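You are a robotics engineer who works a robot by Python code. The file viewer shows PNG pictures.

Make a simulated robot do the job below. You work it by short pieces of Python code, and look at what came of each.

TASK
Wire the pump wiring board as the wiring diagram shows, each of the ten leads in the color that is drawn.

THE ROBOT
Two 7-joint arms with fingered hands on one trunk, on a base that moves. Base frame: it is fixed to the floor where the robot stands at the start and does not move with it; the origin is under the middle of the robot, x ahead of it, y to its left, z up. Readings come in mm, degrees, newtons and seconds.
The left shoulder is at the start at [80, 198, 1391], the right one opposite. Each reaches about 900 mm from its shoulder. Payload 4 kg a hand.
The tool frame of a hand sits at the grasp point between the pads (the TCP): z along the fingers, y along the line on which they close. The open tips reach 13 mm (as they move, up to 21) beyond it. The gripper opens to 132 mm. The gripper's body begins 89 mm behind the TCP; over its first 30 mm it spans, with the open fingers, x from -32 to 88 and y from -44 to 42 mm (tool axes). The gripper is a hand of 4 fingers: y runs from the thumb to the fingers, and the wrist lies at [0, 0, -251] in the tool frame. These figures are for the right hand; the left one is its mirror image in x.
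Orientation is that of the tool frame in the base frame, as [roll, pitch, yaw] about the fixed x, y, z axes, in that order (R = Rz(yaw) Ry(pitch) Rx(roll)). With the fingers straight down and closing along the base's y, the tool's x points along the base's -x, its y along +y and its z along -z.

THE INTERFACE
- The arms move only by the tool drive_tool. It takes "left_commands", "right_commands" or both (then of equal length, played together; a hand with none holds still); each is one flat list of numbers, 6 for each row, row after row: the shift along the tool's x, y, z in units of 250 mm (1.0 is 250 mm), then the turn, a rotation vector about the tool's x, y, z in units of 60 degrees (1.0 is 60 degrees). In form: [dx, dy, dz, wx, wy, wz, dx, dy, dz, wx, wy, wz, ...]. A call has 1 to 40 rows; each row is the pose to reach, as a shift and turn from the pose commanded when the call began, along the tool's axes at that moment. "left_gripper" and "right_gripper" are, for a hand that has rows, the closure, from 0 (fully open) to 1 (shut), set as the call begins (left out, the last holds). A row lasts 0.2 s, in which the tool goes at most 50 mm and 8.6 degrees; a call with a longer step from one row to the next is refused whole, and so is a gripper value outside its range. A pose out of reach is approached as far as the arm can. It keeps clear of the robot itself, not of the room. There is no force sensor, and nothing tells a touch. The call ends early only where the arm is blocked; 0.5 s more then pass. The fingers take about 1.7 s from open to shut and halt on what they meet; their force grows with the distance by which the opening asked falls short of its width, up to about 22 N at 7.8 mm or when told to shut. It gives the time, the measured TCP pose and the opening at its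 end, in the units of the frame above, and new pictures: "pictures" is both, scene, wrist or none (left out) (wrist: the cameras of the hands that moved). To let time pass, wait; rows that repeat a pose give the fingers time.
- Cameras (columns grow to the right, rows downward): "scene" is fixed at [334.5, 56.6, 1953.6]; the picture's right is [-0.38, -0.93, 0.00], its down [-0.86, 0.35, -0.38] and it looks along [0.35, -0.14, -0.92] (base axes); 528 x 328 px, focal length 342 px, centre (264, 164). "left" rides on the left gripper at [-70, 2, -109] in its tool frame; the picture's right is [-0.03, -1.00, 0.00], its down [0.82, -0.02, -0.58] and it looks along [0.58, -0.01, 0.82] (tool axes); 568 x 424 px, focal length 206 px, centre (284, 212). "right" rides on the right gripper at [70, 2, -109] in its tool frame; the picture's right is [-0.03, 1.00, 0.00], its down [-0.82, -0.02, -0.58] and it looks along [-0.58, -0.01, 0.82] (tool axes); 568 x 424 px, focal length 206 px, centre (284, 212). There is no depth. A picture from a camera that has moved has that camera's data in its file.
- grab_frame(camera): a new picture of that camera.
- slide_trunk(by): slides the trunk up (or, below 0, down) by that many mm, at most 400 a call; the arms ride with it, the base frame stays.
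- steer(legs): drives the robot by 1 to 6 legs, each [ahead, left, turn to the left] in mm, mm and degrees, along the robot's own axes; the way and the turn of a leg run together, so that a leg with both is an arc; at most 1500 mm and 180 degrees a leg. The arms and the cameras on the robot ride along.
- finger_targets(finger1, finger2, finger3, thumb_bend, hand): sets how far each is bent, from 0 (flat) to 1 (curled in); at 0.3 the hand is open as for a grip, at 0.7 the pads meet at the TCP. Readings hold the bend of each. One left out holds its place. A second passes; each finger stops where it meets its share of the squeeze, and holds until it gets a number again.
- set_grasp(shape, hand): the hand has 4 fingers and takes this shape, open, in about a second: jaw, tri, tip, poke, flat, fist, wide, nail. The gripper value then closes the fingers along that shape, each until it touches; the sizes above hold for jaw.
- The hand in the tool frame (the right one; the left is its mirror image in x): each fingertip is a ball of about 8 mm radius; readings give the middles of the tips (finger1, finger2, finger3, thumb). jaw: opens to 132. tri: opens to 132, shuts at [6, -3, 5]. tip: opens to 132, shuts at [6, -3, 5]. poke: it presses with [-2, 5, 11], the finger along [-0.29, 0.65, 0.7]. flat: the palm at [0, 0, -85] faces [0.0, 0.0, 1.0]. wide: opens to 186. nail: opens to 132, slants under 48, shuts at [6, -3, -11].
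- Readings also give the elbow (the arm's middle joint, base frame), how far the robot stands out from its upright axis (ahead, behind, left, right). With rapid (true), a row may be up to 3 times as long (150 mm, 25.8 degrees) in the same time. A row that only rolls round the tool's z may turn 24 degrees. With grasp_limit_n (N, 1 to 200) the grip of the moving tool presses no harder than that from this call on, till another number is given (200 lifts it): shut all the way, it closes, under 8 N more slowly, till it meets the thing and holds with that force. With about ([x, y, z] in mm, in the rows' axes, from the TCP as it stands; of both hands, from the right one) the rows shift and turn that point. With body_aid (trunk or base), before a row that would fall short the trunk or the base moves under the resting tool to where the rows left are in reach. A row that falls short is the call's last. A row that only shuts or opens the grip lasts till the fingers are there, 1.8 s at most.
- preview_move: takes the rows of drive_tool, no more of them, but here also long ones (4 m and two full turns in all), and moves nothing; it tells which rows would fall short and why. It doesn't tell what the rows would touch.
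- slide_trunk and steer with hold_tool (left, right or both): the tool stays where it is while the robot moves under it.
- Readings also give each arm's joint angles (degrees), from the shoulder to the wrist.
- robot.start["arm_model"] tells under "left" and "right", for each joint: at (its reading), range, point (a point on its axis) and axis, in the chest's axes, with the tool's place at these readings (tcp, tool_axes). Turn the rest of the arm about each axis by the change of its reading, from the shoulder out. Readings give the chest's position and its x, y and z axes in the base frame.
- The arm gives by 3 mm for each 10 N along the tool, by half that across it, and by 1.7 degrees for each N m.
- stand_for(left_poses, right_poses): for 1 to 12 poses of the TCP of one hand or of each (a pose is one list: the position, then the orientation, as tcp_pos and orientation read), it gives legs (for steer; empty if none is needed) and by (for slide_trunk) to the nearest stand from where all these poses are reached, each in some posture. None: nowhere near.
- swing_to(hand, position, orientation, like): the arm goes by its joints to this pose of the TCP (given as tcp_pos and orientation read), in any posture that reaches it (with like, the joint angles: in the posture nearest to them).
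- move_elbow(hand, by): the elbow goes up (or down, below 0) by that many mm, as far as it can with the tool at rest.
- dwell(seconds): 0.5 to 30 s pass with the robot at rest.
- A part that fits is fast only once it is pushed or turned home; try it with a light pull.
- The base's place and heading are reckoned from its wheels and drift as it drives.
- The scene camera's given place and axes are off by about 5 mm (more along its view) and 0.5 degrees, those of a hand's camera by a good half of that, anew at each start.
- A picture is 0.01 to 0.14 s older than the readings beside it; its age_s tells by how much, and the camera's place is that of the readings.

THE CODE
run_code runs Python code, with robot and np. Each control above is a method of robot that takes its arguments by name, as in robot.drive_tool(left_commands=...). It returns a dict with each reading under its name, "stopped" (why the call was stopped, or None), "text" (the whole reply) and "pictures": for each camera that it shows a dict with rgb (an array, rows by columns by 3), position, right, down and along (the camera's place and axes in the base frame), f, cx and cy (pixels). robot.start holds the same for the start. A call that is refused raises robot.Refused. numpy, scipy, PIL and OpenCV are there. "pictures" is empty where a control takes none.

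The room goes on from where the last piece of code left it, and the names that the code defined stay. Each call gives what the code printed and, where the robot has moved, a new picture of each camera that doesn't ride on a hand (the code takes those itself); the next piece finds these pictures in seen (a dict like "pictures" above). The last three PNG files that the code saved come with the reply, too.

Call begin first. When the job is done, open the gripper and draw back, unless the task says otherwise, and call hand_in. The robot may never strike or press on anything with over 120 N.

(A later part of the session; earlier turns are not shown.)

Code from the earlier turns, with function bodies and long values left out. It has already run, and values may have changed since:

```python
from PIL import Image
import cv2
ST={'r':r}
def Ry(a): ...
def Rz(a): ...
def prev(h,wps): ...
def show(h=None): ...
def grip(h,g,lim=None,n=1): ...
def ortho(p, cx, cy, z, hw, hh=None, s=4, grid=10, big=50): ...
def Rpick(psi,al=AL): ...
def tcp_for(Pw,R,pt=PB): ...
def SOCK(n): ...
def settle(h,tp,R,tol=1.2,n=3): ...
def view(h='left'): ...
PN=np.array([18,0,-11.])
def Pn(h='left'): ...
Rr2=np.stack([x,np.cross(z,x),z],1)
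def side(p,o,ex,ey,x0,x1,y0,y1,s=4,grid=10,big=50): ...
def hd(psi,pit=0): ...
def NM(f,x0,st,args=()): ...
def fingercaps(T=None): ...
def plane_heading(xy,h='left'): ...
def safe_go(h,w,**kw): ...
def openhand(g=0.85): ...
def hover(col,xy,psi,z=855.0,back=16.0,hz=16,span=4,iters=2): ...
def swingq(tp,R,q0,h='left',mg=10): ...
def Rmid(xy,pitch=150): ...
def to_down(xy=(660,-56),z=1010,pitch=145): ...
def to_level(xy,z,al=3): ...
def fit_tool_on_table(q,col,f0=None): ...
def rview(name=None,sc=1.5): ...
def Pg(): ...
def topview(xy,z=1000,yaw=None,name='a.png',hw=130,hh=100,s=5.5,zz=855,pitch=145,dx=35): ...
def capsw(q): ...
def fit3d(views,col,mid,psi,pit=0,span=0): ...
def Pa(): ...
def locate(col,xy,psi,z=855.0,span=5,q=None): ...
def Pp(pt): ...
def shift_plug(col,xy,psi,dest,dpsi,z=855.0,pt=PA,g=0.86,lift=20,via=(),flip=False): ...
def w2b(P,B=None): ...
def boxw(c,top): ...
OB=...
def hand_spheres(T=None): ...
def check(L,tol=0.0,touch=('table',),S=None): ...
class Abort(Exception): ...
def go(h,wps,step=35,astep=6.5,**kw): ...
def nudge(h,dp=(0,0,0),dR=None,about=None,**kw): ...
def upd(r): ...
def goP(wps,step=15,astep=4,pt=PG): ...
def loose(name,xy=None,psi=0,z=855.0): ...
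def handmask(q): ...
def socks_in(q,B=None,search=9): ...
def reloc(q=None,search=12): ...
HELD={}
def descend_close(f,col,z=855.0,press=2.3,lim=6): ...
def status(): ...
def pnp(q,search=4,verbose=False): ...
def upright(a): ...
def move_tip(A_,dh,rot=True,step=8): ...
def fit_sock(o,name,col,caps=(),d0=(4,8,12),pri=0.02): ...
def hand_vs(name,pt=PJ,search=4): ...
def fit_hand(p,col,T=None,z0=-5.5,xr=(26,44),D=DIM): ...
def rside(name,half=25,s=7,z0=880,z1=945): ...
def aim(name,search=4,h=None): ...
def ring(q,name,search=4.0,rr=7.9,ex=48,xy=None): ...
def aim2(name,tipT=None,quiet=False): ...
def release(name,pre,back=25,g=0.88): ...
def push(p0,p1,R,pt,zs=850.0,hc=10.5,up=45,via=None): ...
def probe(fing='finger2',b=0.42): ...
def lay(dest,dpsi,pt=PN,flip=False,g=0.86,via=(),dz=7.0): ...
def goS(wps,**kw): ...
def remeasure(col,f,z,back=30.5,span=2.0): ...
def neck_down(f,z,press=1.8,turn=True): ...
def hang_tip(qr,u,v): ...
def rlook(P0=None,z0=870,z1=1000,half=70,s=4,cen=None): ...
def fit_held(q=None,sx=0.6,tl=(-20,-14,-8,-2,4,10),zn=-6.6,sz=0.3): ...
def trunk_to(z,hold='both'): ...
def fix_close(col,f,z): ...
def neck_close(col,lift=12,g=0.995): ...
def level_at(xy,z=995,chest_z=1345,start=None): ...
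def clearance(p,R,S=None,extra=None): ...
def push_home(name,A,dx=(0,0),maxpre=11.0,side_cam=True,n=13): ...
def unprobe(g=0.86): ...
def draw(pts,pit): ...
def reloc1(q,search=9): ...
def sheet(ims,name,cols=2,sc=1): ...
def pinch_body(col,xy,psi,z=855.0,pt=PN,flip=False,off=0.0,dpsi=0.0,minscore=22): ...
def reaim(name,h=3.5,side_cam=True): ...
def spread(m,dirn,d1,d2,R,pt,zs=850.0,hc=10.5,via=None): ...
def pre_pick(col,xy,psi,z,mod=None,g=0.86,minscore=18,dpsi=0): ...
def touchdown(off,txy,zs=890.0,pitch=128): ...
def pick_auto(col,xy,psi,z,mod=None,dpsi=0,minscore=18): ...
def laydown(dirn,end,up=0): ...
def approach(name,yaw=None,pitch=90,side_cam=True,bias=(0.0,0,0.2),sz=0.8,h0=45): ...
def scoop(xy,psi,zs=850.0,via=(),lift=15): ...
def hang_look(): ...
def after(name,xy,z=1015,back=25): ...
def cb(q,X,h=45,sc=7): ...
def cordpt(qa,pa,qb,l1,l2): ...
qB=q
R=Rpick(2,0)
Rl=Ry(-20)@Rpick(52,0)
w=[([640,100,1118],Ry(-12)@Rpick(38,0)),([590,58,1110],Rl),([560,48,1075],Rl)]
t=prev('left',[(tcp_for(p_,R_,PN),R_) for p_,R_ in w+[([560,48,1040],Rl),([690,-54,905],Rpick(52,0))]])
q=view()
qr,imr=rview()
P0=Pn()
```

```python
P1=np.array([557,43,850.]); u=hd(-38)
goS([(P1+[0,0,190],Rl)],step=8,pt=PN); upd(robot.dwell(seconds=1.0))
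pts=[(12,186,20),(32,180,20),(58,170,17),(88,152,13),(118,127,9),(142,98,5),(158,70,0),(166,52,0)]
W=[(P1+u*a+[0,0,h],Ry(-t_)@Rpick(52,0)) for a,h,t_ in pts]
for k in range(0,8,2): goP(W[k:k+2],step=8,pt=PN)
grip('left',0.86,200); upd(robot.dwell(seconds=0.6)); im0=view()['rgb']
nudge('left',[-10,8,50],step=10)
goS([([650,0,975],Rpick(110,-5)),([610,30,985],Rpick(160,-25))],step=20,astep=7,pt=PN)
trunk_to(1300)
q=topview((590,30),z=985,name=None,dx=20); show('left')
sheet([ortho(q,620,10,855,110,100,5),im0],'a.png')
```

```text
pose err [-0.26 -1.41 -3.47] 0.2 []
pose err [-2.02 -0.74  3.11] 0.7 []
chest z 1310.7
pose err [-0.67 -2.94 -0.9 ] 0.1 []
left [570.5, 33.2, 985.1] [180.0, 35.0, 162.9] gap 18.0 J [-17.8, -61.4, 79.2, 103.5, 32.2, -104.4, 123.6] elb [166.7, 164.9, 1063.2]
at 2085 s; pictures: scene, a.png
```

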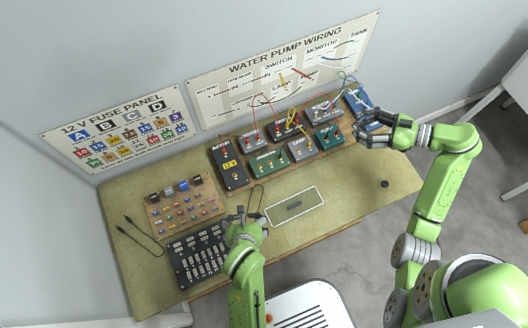

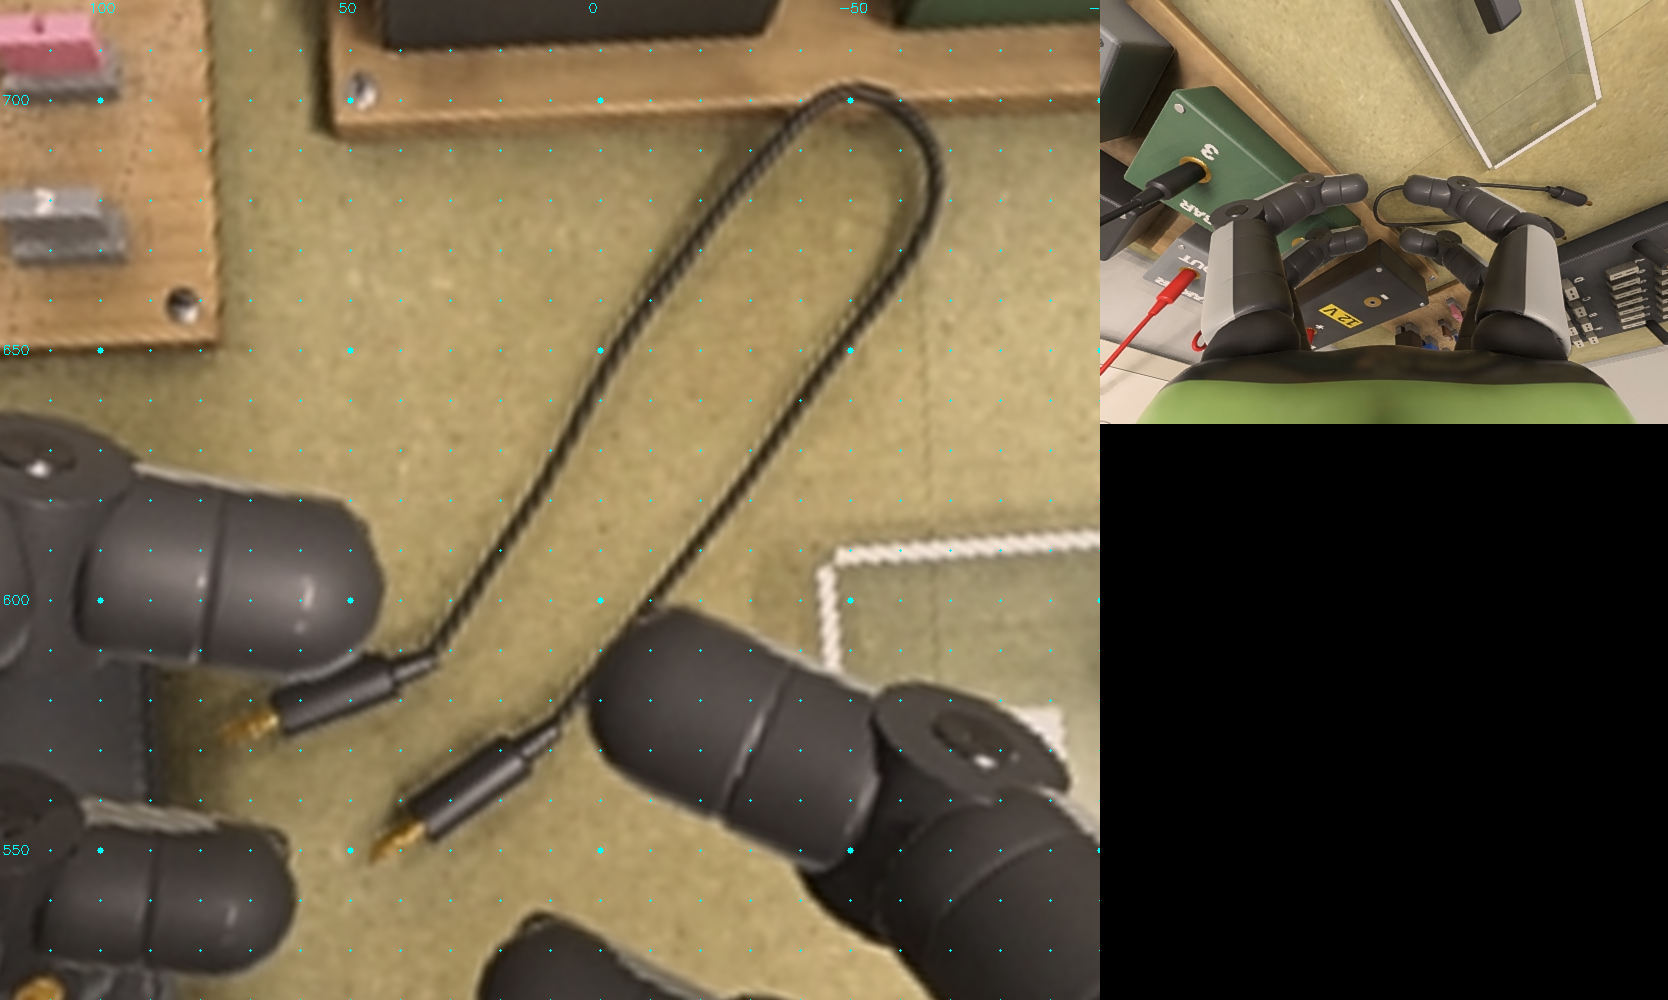

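```python
fa=locate('black',(744.5,376.5),29,855.2,q=qB); fb=locate('black',(721,406.5),33,855.2,q=qB)
loose('k1',(581,53),112); loose('k2',(562,26),125)
for sh in (0,5,10):
    m=fa['mid'][:2]+hd(fa['psi']-90)[:2]*sh; n=m-hd(fa['psi'])[:2]*18.5; R=Rpick(fa['psi'],0)
    print(sh,clearance(tcp_for([*n,856.4],R,PN),R)[:4])
T=np.array(ST['r']['left_fingertips'],float); T3=T.copy(); T3[2]=[18,-53.5,5.2]; S3=hand_spheres(T3); pt3=T3[2]
m=(fa['mid'][:2]+fb['mid'][:2])/2-hd(31)[:2]*3; print(m)
for ps in (90,105,120):
    R=Rpick(ps,0)
    for d in (-16,0,16): print(ps,d,clearance(tcp_for([*(m+hd(121)[:2]*d),860.5],R,pt3),R,S3)[:3])
```

```text
loc [743.15 376.1  855.2 ] 28.0 49.0
loc [720.16 406.53 855.2 ] 32.8 43.7
0 [(-2.3, 'table', [18.0, 18.0, -10.0]), (-2.1, 'fuses', [-18.0, 46.0, -33.0]), (-2.0, 'tray', [-18.0, 38.0, -20.0]), (14.6, 'relays', [18.0, 55.0, -47.0])]
5 [(-6.6, 'fuses', [-18.0, 46.0, -33.0]), (-2.3, 'table', [18.0, 18.0, -10.0]), (-2.1, 'tray', [-18.0, 38.0, -20.0]), (9.9, 'relays', [18.0, 55.0, -47.0])]
10 [(-11.1, 'fuses', [-18.0, 46.0, -33.0]), (-5.2, 'tray', [-18.0, 27.0, -15.0]), (-2.3, 'table', [18.0, 18.0, -10.0]), (5.4, 'relays', [18.0, 55.0, -47.0])]
[729.08 389.77]
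90 -16 [(2.0, 'table', [18.0, -54.0, 5.0]), (20.9, 'tray', [-18.0, -17.0, -11.0]), (31.6, 'fuses', [-18.0, -38.0, -20.0])]
90 0 [(2.0, 'table', [18.0, -54.0, 5.0]), (31.3, 'tray', [-18.0, 17.0, -11.0]), (33.8, 'lwall', [0.0, 0.0, -245.0])]
90 16 [(2.0, 'table', [18.0, -54.0, 5.0]), (19.8, 'lwall', [0.0, 0.0, -245.0]), (44.0, 'tray', [-18.0, 17.0, -11.0])]
105 -16 [(2.0, 'table', [18.0, -54.0, 5.0]), (29.2, 'tray', [-18.0, -27.0, -15.0]), (33.5, 'lwall', [0.0, 0.0, -245.0])]
105 0 [(2.0, 'table', [18.0, -54.0, 5.0]), (19.5, 'lwall', [0.0, 0.0, -245.0]), (40.5, 'tray', [-18.0, -38.0, -20.0])]
105 16 [(2.0, 'table', [18.0, -54.0, 5.0]), (5.5, 'lwall', [0.0, 0.0, -245.0]), (52.7, 'tray', [-18.0, -38.0, -20.0])]
120 -16 [(2.0, 'table', [18.0, -54.0, 5.0]), (17.6, 'lwall', [18.0, 55.0, -47.0]), (34.9, 'tray', [-18.0, -38.0, -20.0])]
120 0 [(2.0, 'table', [18.0, -54.0, 5.0]), (3.6, 'lwall', [18.0, 55.0, -47.0]), (46.6, 'tray', [-18.0, -38.0, -20.0])]
120 16 [(-10.4, 'lwall', [18.0, 55.0, -47.0]), (2.0, 'table', [18.0, -54.0, 5.0]), (59.1, 'tray', [-18.0, -38.0, -20.0])]
at 2085 s; pictures: none, as the robot has not moved
```

```python
print(w2b([[725,297],[692,296],[641,311],[797,317]]))
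goS([([640,200,1000],Rpick(170,-20)),([700,330,975],Rpick(130,-8))],step=20,astep=7,pt=PN)
trunk_to(1280)
pt=probe('finger3'); print(pt)
R=Rpick(92,0)
if pt[1]<-45:
    goP([([*m,930],R)],step=15,astep=6,pt=pt); settle('left',tcp_for([*m,930],R,pt),R); q=view(); show('left')
    f1=locate('black',fa['mid'][:2],fa['psi'],855.2,q=q); f2=locate('black',fb['mid'][:2],fb['psi'],855.2,q=q)
    sheet([ortho(q,725,385,855,70,70,5),q['rgb']],'a.png')
```

```text
[[-288.72 -102.19    0.  ]
 [-289.03 -135.2     0.  ]
 [-306.03 -185.57    0.  ]
 [-305.86  -29.45    0.  ]]
pose err [-1.66  3.49 -2.22] 0.3 []
fingers 18.8 [0.7, 0.7, 0.42, 0.56] [[-18.0, 16.9, -10.9], [17.6, 18.3, -10.3], [18.4, -53.5, 5.1], [-19.2, -16.8, -11.2]]
[ 18.  -53.5   5.1]
left [784.6, 374.2, 935.7] [-179.6, 0.1, 92.4] gap 18.8 J [22.7, 50.1, 20.7, 33.2, 47.9, -131.3, 27.8] elb [499.5, 255.6, 1147.9]
loc [745.62 376.08 855.2 ] 28.0 48.2
loc [724.81 407.63 855.2 ] 34.8 37.8
at 2098 s; pictures: scene, a.png
```

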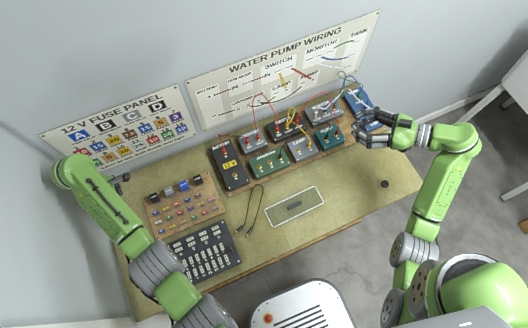

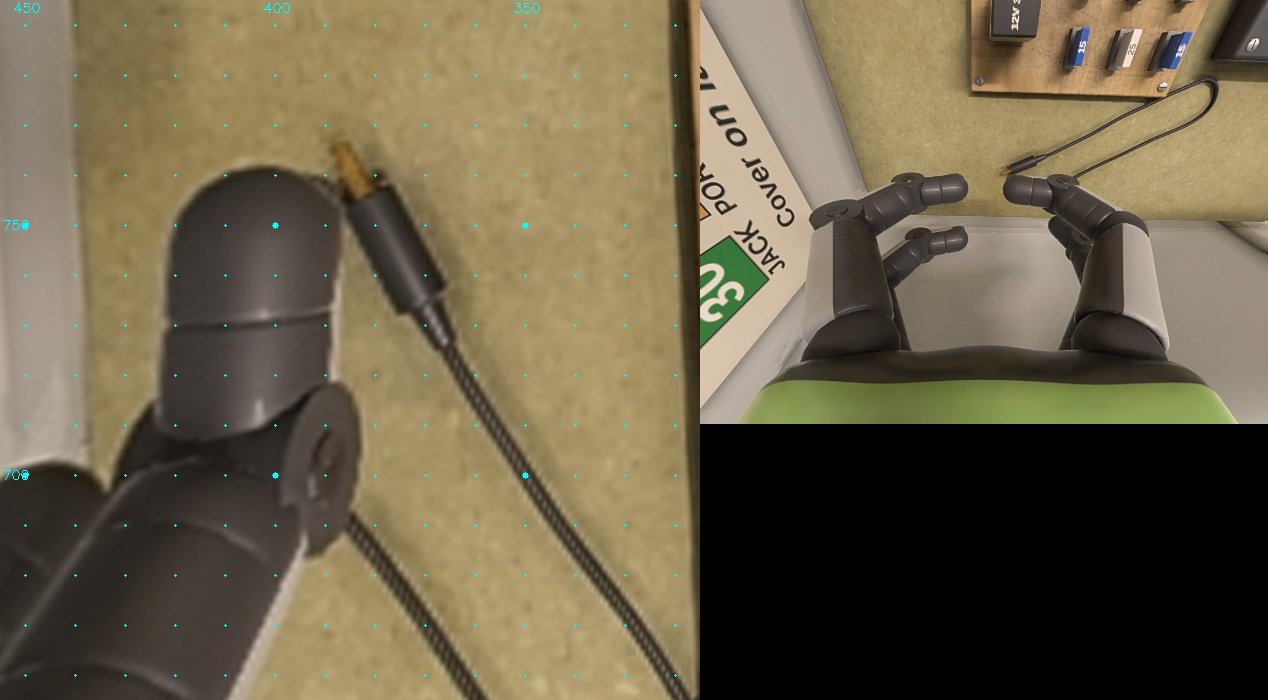

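```python
spread((729.1,388.8),122,14.5,0,R,pt)
goS([([715,360,950],Rpick(70,0))],step=15,astep=6,pt=PN)
unprobe(0.87)
goS([([690,345,945],Rpick(24,0))],step=15,astep=6,pt=PN); upd(robot.dwell(seconds=0.5)); q=view(); show('left')
sheet([ortho(q,715,375,855,80,80,5),q['rgb']],'a.png')
```

```text
probe down [727.67 388.81 860.24]
pushed [718.98 402.82 861.88]
nail 17.3 [0.71, 0.71, 0.71, 0.55] [[-18.9, 16.1, -11.4], [18.2, 16.0, -10.6], [17.4, -16.3, -11.2], [-17.4, -17.2, -9.9]]
left [672.3, 337.7, 932.7] [-179.7, 0.1, 23.6] gap 17.3 J [23.7, 8.0, 60.0, 45.5, 61.5, -150.0, -28.3] elb [399.0, 219.4, 1099.0]
at 2114 s; pictures: scene, a.png
```

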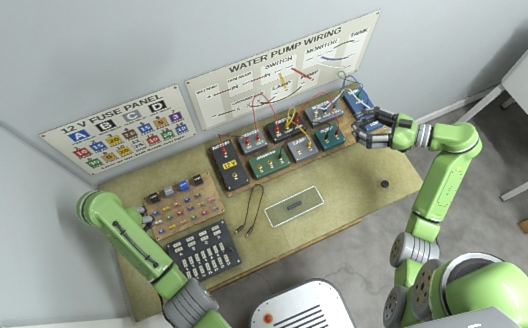

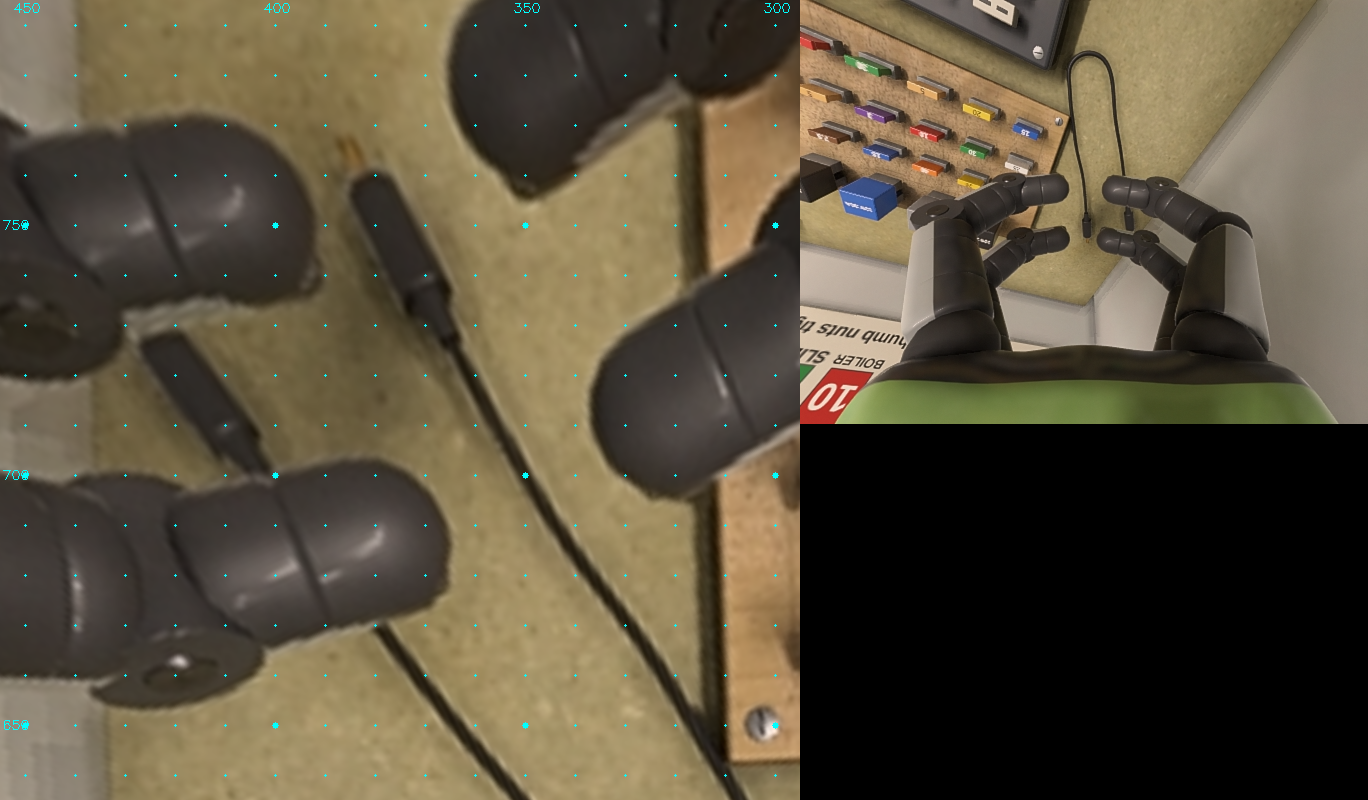

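```python
OB['fuses']=(-290.0,)+tuple(OB['fuses'][1:])
n=np.array([745.5,375.5])-hd(28)[:2]*18.5; R=Rpick(23,0); print(clearance(tcp_for([*n,856.4],R,PN),R)[:4])
pick_auto('black',(745.5,375.5),28,855.2,mod=('tray',),dpsi=-5,minscore=16)
```

```text
[(-2.7, 'table', [-18.0, -17.0, -10.0]), (-1.5, 'tray', [-18.0, 37.0, -20.0]), (2.2, 'fuses', [-18.0, 53.0, -47.0]), (14.6, 'relays', [18.0, 53.0, -47.0])]
pose err [ 0.23 -2.16  2.4 ] 0.2 []
fit [744.57 374.42 855.2 ] 26.7 score 26.5 err [-0.68 -0.01] -1.4
down [727.72 368.31 857.13]
fit [744.75 373.36 855.2 ] 27.4 score 23.9 err [-0.26 -1.2 ] 5.7
left [711.0, 361.7, 846.1] [-179.8, -0.1, 21.7] gap 17.4 J [24.4, 22.9, 33.6, 44.7, 44.3, -125.9, -48.1] elb [428.4, 233.7, 1071.2]
nail 0.0 [0.75, 0.75, 0.75, 0.85] [[-18.7, 6.3, -11.1], [17.6, 8.3, -12.5], [17.7, -8.6, -11.5], [-17.6, -7.5, -9.7]]
nail 0.0 [0.75, 0.75, 0.75, 0.85] [[-17.7, 5.4, -9.7], [18.1, 7.0, -10.3], [17.5, -7.2, -10.6], [-17.6, -7.5, -9.7]]
held: front,y,tilt,yaw,z [50.7   0.2   1.21 -0.63 -6.57] tip [62.69 -0.3  -5.62] 49.4
at 2123 s; pictures: scene, a.png, b.png
```

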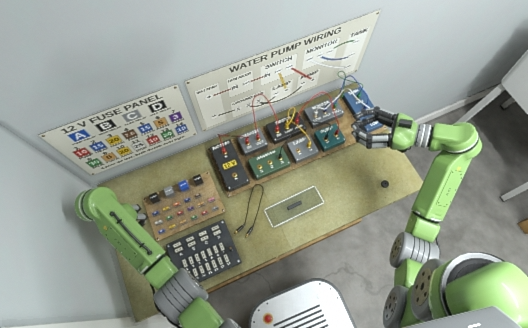

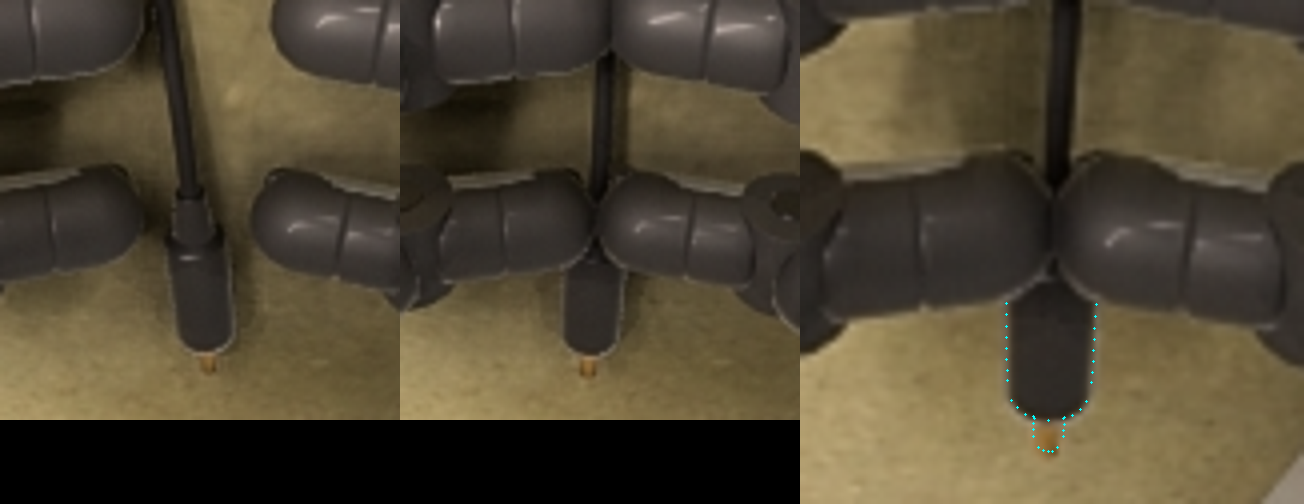

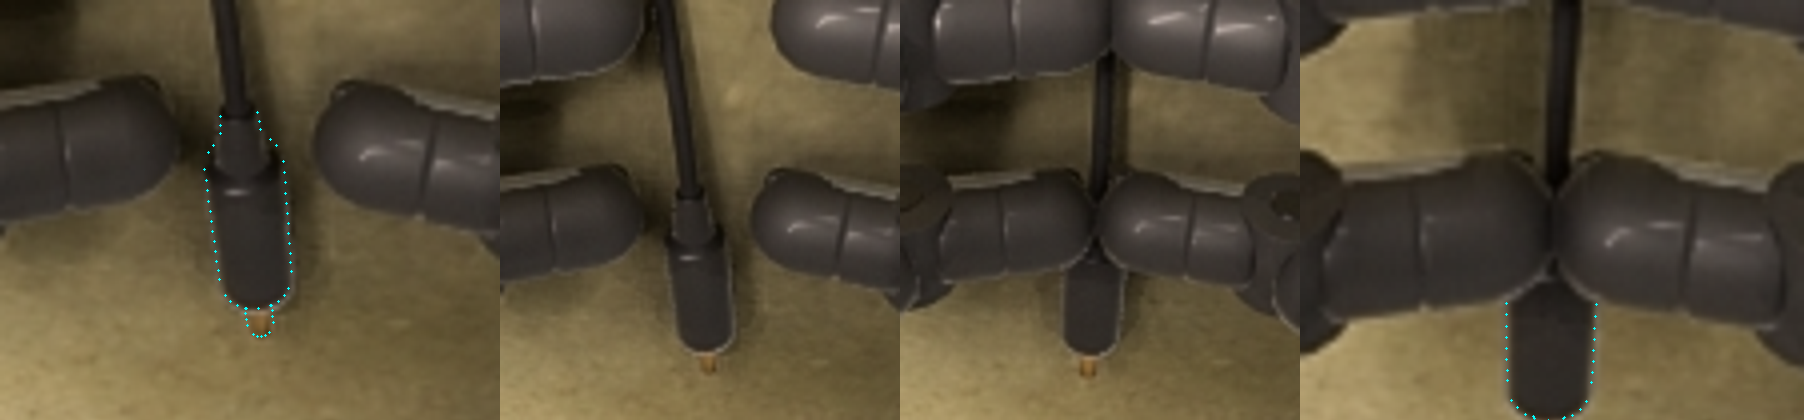

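```python
R=Rpick(22,0)
goS([([728,366,950],R),([728,366,1010],R)],step=12,pt=PN)
trunk_to(1395)
ph=plane_heading((725,360)); L=lambda t,ps: Rz(ph)@Ry(-t)@Rz(-ph)@Rpick(ps,0)
w=[([728,364,1090],L(5,22)),([728,360,1185],L(20,22)),([722,345,1195],L(25,80)),([715,330,1200],L(30,140)),([700,310,1205],L(35,180+ph)),([690,290,1205],Rmid((690,290),128))]
t=prev('left',[(tcp_for(p_,R_,PN),R_) for p_,R_ in w]); print(t[:400])
if 'every row' in t:
    goS(w[:2],step=10,pt=PN); upd(robot.dwell(seconds=1.0)); q=view(); qr,imr=rview(); P0=Pn()
    sheet([q['rgb'],side(qr,[P0[0],P0[1],0],hd(22),[0,0,1],-120,60,840,1200,2)],'a.png',cols=3); show('left')
```

```text
chest z 1350.3
left hand would fall short: row 11, 12 (row 11: joint 6, 7 at its end (1 is at the shoulder); short by 1.0 mm and 22.0 degrees; another posture of the arm reaches the last pose; with body_aid the robot looks for a place from which the rows are in reach)
left fingertips at the last pose, as now bent (base frame): [[709.0, 302.0, 1233.0], [687.0, 296.0, 1205.0], [692.0, 283.0, 1205.0], [714.0, 288.0
at 2131 s; pictures: scene
```

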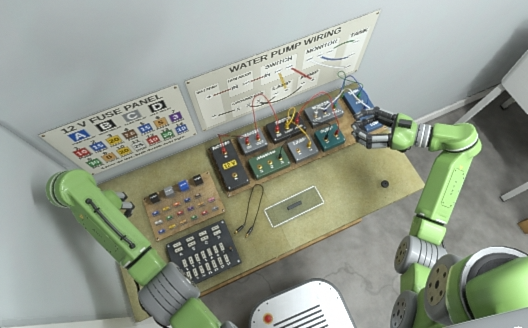

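```python
show('left'); show('right')
goS(w[:2],step=10,pt=PN); trunk_to(1395); upd(robot.dwell(seconds=1.0)); q=view(); qr,imr=rview(); P0=Pn()
sheet([q['rgb'],side(qr,[P0[0],P0[1],0],hd(22),[0,0,1],-120,60,840,1200,2)],'a.png',cols=3); show('left')
w2=[([725,345,1200],L(28,80)),([720,330,1205],L(40,140)),([710,310,1205],L(50,180+ph-10)),([700,290,1205],Rmid((700,290),128))]
t=prev('left',[(tcp_for(p_,R_,PN),R_) for p_,R_ in w2]); print(t[:400])
```

```text
left [710.9, 360.5, 997.6] [-180.0, 0.1, 22.2] gap 0.0 J [24.4, 20.5, 54.6, 33.8, 54.1, -140.1, -38.0] elb [434.5, 239.9, 1184.2]
right [668.9, -343.0, 1119.7] [-180.0, 75.4, -131.3] gap 11.9 J [43.8, -16.0, 61.1, 68.1, -143.9, 121.2, -19.6] elb [294.5, -317.3, 1099.4]
pose err [-1.36 -3.48  0.79] 0.3 []
chest z 1389.1
left [715.1, 352.8, 1168.4] [-179.6, -20.4, 21.8] gap 0.0 J [23.5, 4.4, 80.4, 44.2, 53.3, -139.0, -38.3] elb [393.0, 215.9, 1240.7]
every row is in reach
left fingertips at the last pose, as now bent (base frame): [[719.0, 302.0, 1233.0], [697.0, 296.0, 1206.0], [701.0, 283.0, 1206.0], [723.0, 289.0, 1233.0]]
at 2139 s; pictures: scene, a.png
```

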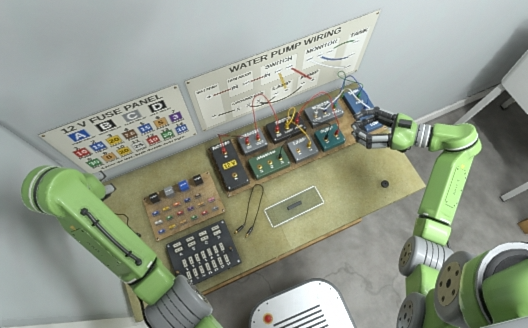

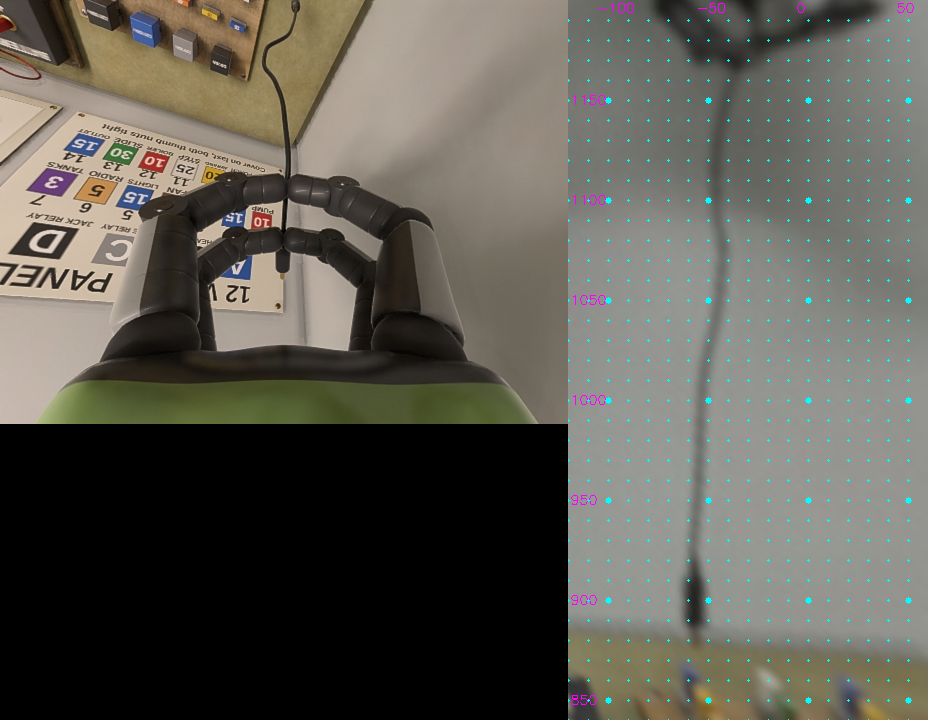

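```python
goS([([728,360,1205],L(24,40)),([725,355,1215],L(30,80)),([720,345,1215],L(40,140)),([710,320,1215],L(50,180+ph-10)),([700,290,1215],Rmid((700,290),128))],step=10,astep=5,pt=PN); show('left')
ex,q=hang_look()
```

```text
pose err [-3.65 -0.79 -0.55] 0.4 []
left [717.1, 296.6, 1223.1] [-179.8, 52.1, -162.4] gap 0.0 J [17.5, -31.5, 94.5, 72.5, 31.1, -100.5, 121.2] elb [296.9, 166.5, 1184.5]
[ 698.23  291.17 1215.86] [0.95 0.3  0.  ]
at 2154 s; pictures: scene, a.png
```

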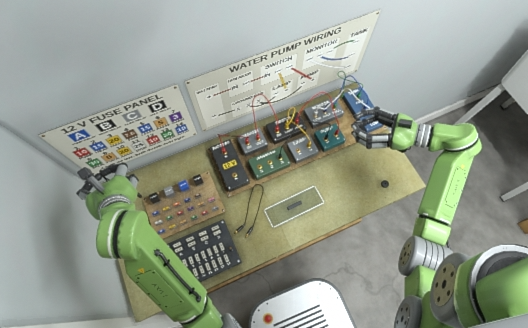

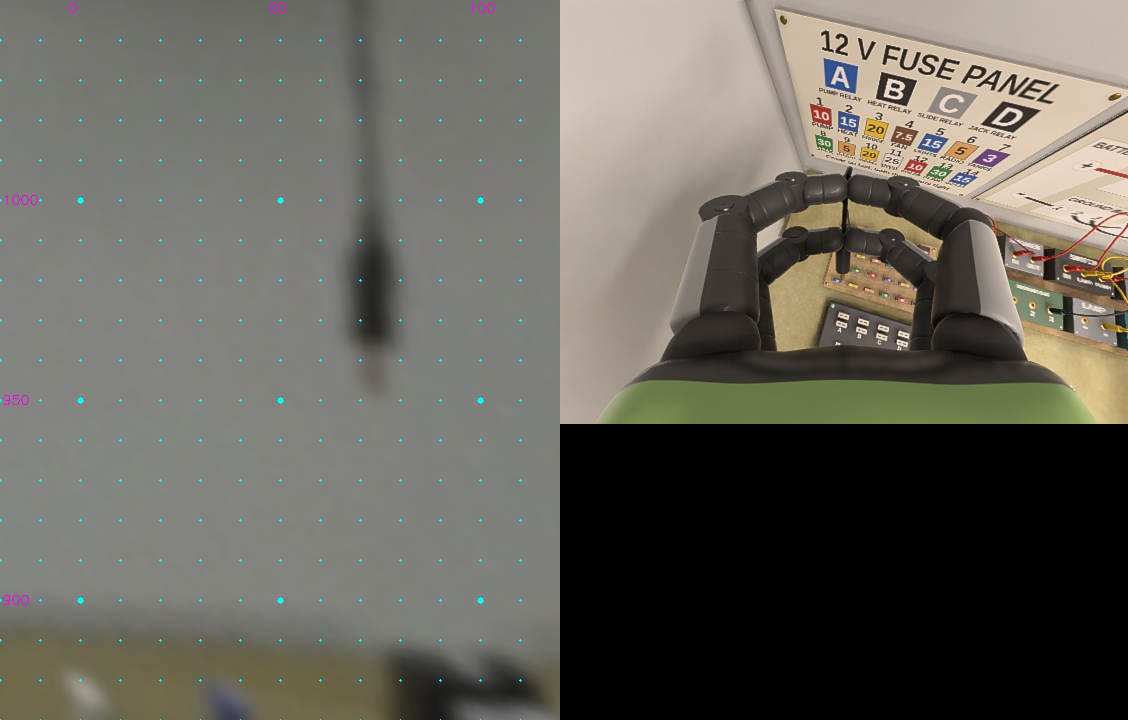

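```python
r=upd(robot.steer(legs=[[-65,0,0],[0,-238,0]])); print(r['robot x, y, heading']); upd(robot.dwell(seconds=2)); show('left'); show('right')
goS([([665,20,1205],Rmid((665,20),128))],step=8,pt=PN)
print(safe_go('right',[(np.array([640,-420,1080.]),Rr2),(np.array([665,-290,1030.]),Rr2)],step=25)); show('right')
ex,q=hang_look()
S_=socks_in(q,search=14); print({k:(v-SOCK(k)).round(1) for k,v in S_.items()})
Image.fromarray(ortho(q,770,-80,890,170,100,4)).save('b.png')
```

```text
[80.5, -287.4, -0.5]
left [654.6, 60.7, 1222.5] [-179.8, 51.9, -162.6] gap 0.0 J [17.7, -31.5, 94.6, 72.5, 31.3, -100.6, 121.1] elb [237.2, -66.9, 1185.1]
right [602.7, -579.2, 1120.3] [-180.0, 75.6, -131.6] gap 11.9 J [43.7, -19.8, 67.2, 59.8, -143.5, 119.0, -24.2] elb [222.5, -550.1, 1128.8]
True
right [664.1, -290.9, 1028.7] [179.6, 75.5, -121.2] gap 11.9 J [1.7, -20.4, 58.1, 56.7, -129.5, 74.9, -8.4] elb [228.0, -490.8, 1103.1]
[ 663.12   20.49 1204.66] [0.98 0.22 0.  ]
{}
at 2166 s; pictures: scene, a.png, b.png
```

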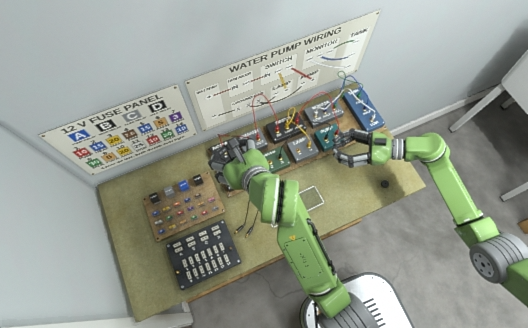

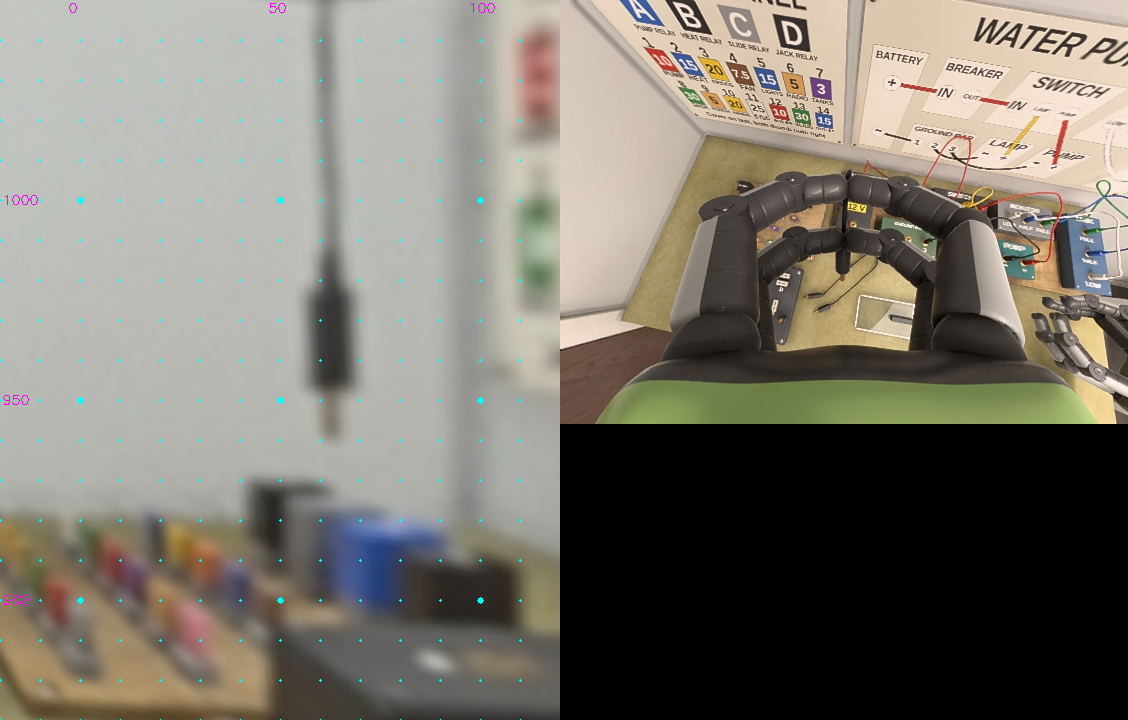

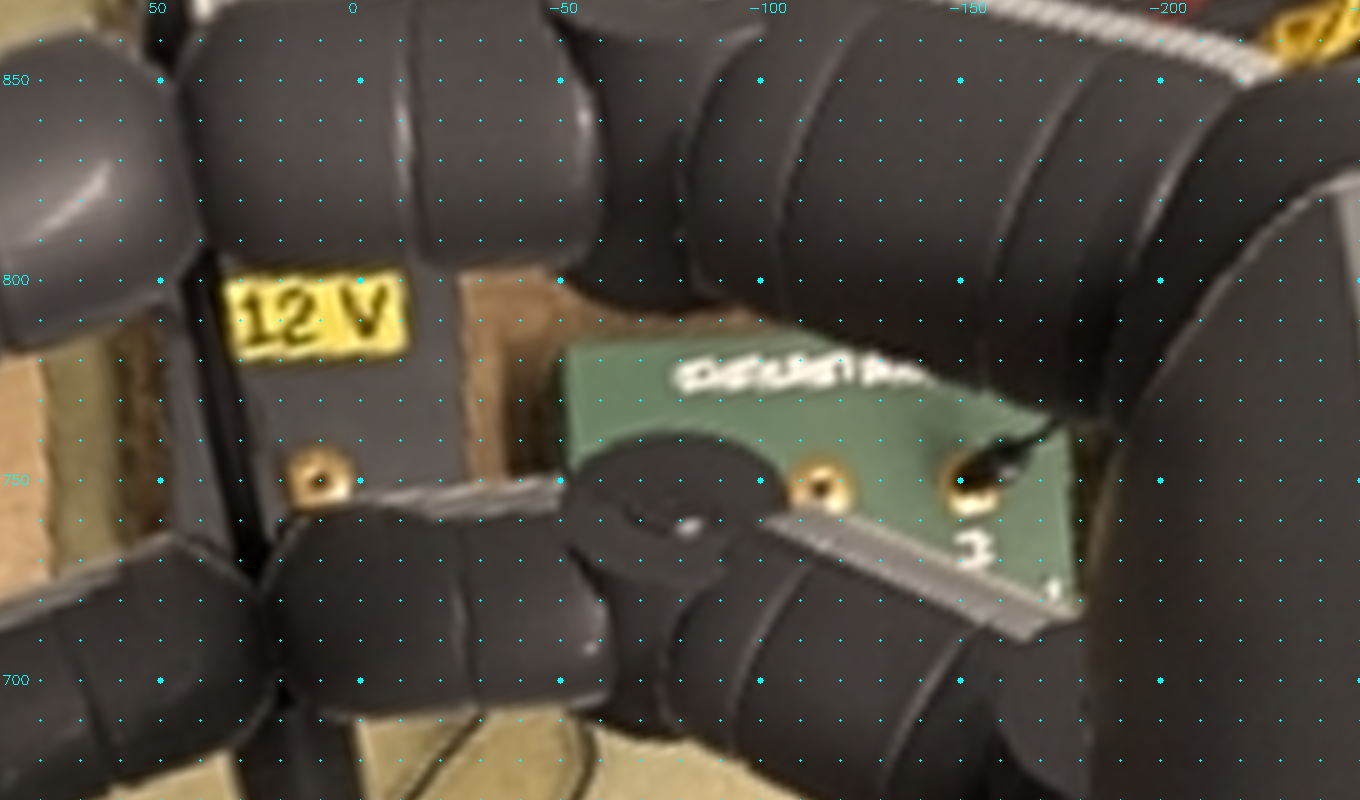

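```python
touchdown(np.r_[ex[:2]*63,-264],(728,27))
```

```text
P [ 666.26   14.47 1156.  ]
left [686.1, 16.8, 1166.0] [-179.3, 52.2, -168.2] gap 0.0 J [12.5, -31.2, 86.7, 71.8, 27.2, -89.2, 115.8] elb [232.3, -74.8, 1162.9]
at 2172 s; pictures: scene, a.png
```

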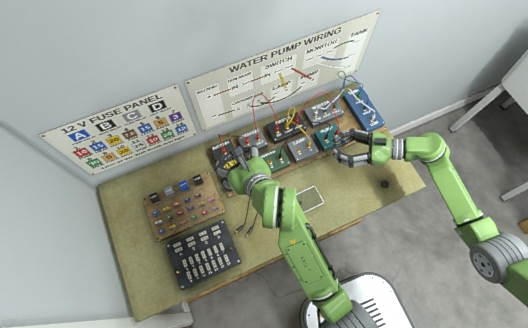

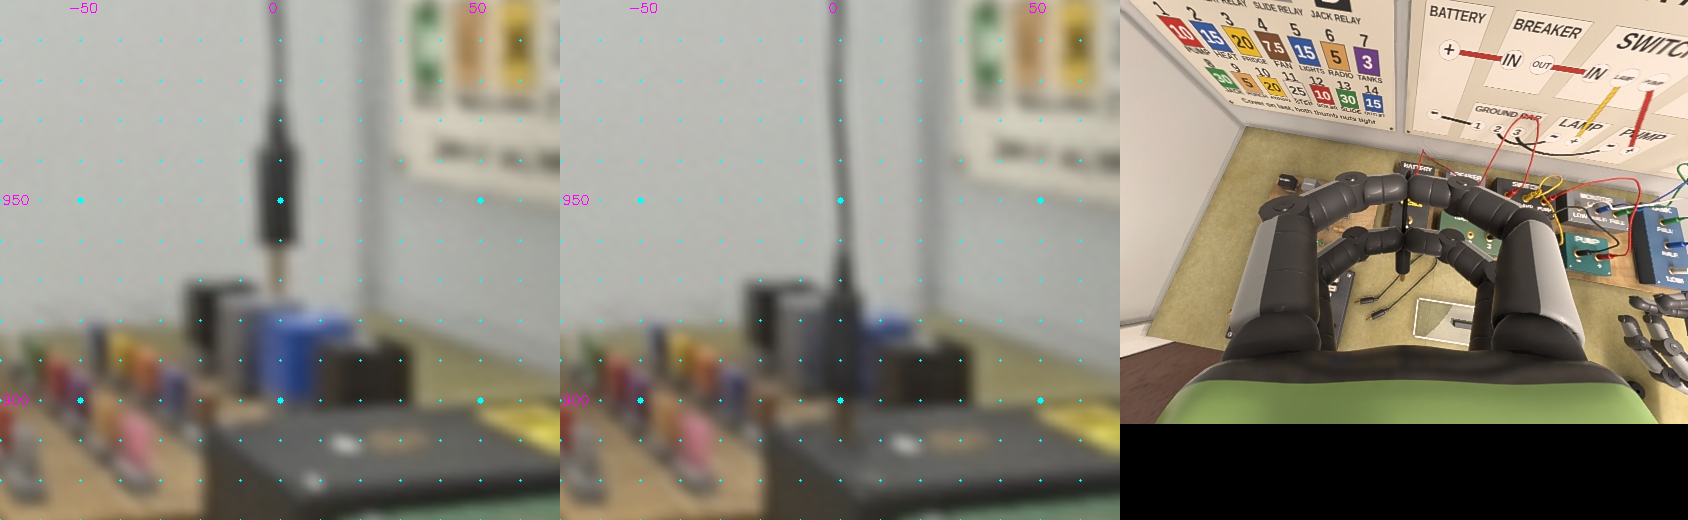

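```python
def lay_bat(end):
    P=Pn(); draw([P+[14,-6,0],P+[30,-13,-4],P+[46,-22,-20],P+[62,-40,-52],P+[70,-62,-95],np.array(end,float)],[128,126,123,117,106,94]); show('left')
    upd(robot.dwell(seconds=0.5)); q=view(); o=fit_held(q,sx=1.2,sz=0.8)
    sheet([cv2.resize(q['rgb'],None,fx=2,fy=2,interpolation=cv2.INTER_CUBIC),o['im']],'a.png'); return q
q=lay_bat([735,-92,1010])
```

```text
pose err [ 0.93  1.16 -3.32] 0.7 []
left [747.2, -92.1, 1026.3] [-176.4, 86.3, -176.7] gap 0.0 J [0.5, -24.2, 46.9, 67.5, 5.0, -4.6, 87.5] elb [191.7, -90.7, 1079.6]
held: front,y,tilt,yaw,z [50.5  -0.28 -4.22  0.32 -6.45] tip [62.38 -0.03 -9.72] 47.0
at 2180 s; pictures: scene, a.png
```

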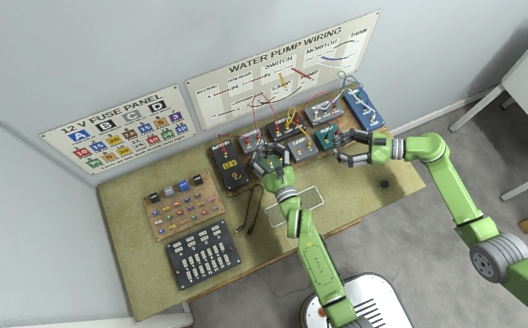

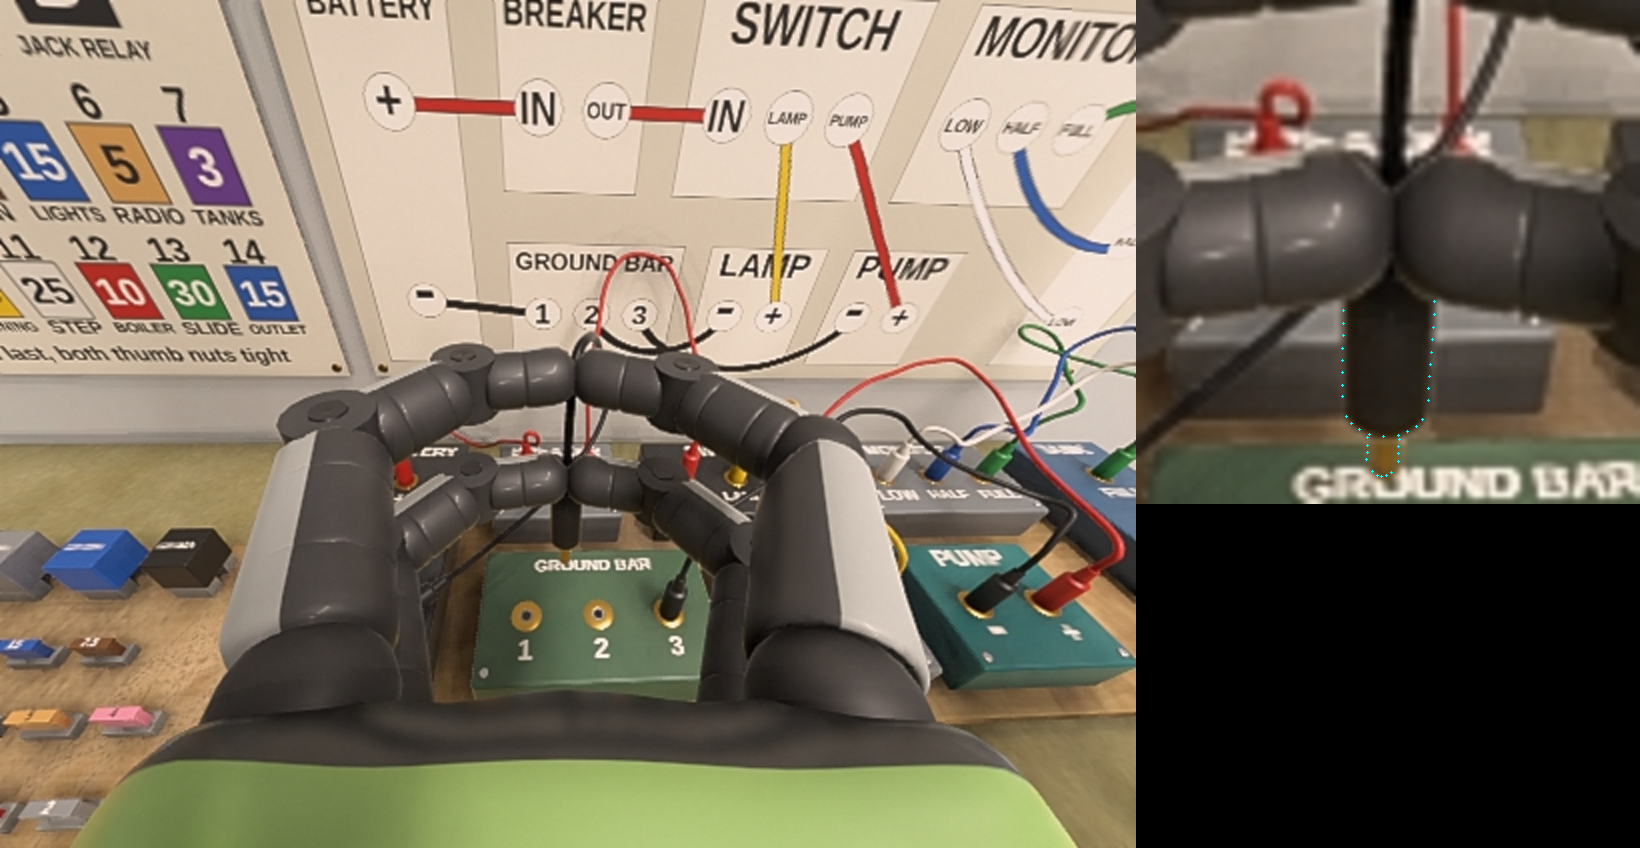

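```python
reloc1(q,search=8)
print(safe_go('right',[(np.array([675,-305,1000.]),Rr2)],step=20)); trunk_to(1360)
t1=HELD['fit']['tip'].copy()
A=approach('G2',pitch=93,h0=50)
```

```text
shift ['G1', 'G2'] [1.02 3.93] [839.54  16.47   2.26]
True
chest z 1360.8
clear at home [(5.9, 'plug G3', [18.0, -28.0, -20.0]), (21.7, 'gnd', [18.0, 44.0, -47.0]), (35.2, 'handle', [0.0, 0.0, -160.0])]
left [760.8, -114.4, 968.4] [-177.3, 86.9, -179.4] gap 0.0 J [-1.7, -15.1, 36.4, 61.9, -1.0, 4.4, 88.9] elb [210.8, -94.1, 1054.0]
held: front,y,tilt,yaw,z [49.83 -0.03 -7.79 -0.44 -5.48] tip [ 61.43  -0.36 -11.42] 31.5
AIM G2 ring [2.8 0.1] 45 | tip err [2.7 1.4] h 18.3 | neck err [-4.3  1.1] h 61.4
AIM G2 ring [ 0.3 -0.2] 45 | tip err [-1.1  0.6] h 5.8 | neck err [-8.2  0.4] h 48.9
AIM G2 ring [ 0.9 -0.2] 41 | tip err [ 0.8 -0.7] h 4.8 | neck err [-6.3 -0.8] h 47.9
AIM G2 ring [ 0.9 -0.2] 46 | tip err [ 0.8 -0.6] h 5.0 | neck err [-6.3 -0.7] h 48.1
at 2186 s; pictures: scene, a.png
```

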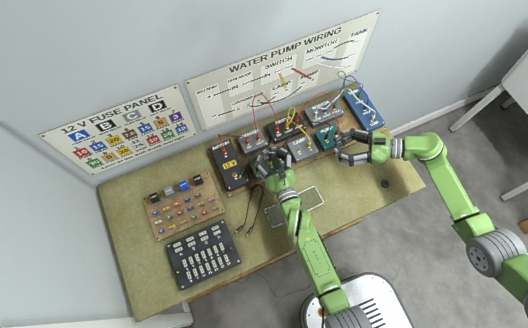

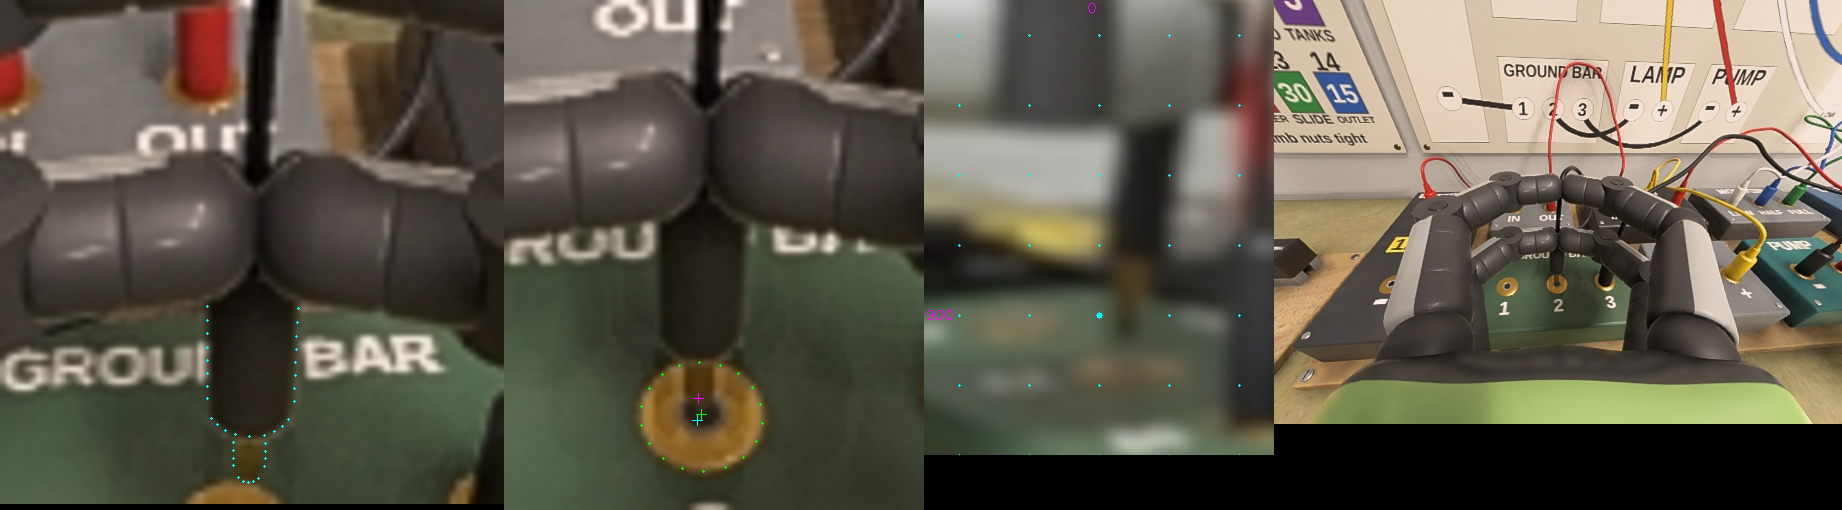

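```python
A=push_home('G2',A,dx=(-0.6,0.3)); print(A['ok'])
```

```text
k 0 depth 1.4 neck h 41.7 pre 0.6 neck err [-7.5 -0.7]
k 1 depth 2.0 neck h 41.1 pre 3.0 neck err [-5.9 -0.6]
k 2 depth 4.2 neck h 38.9 pre 3.8 neck err [-6.1  0.1]
k 3 depth 5.5 neck h 37.6 pre 5.5 neck err [-3.7  0.1]
k 4 depth 6.5 neck h 36.6 pre 7.5 neck err [-2.3 -0.6]
k 5 depth 10.8 neck h 32.3 pre 6.2 neck err [-1.1 -0.6]
k 6 depth 12.6 neck h 30.5 pre 7.4 neck err [-0.9 -0.1]
k 7 depth 12.6 neck h 30.5 pre 10.4 neck err [-0. -0.]
HOME
True
at 2195 s; pictures: scene, a.png
```

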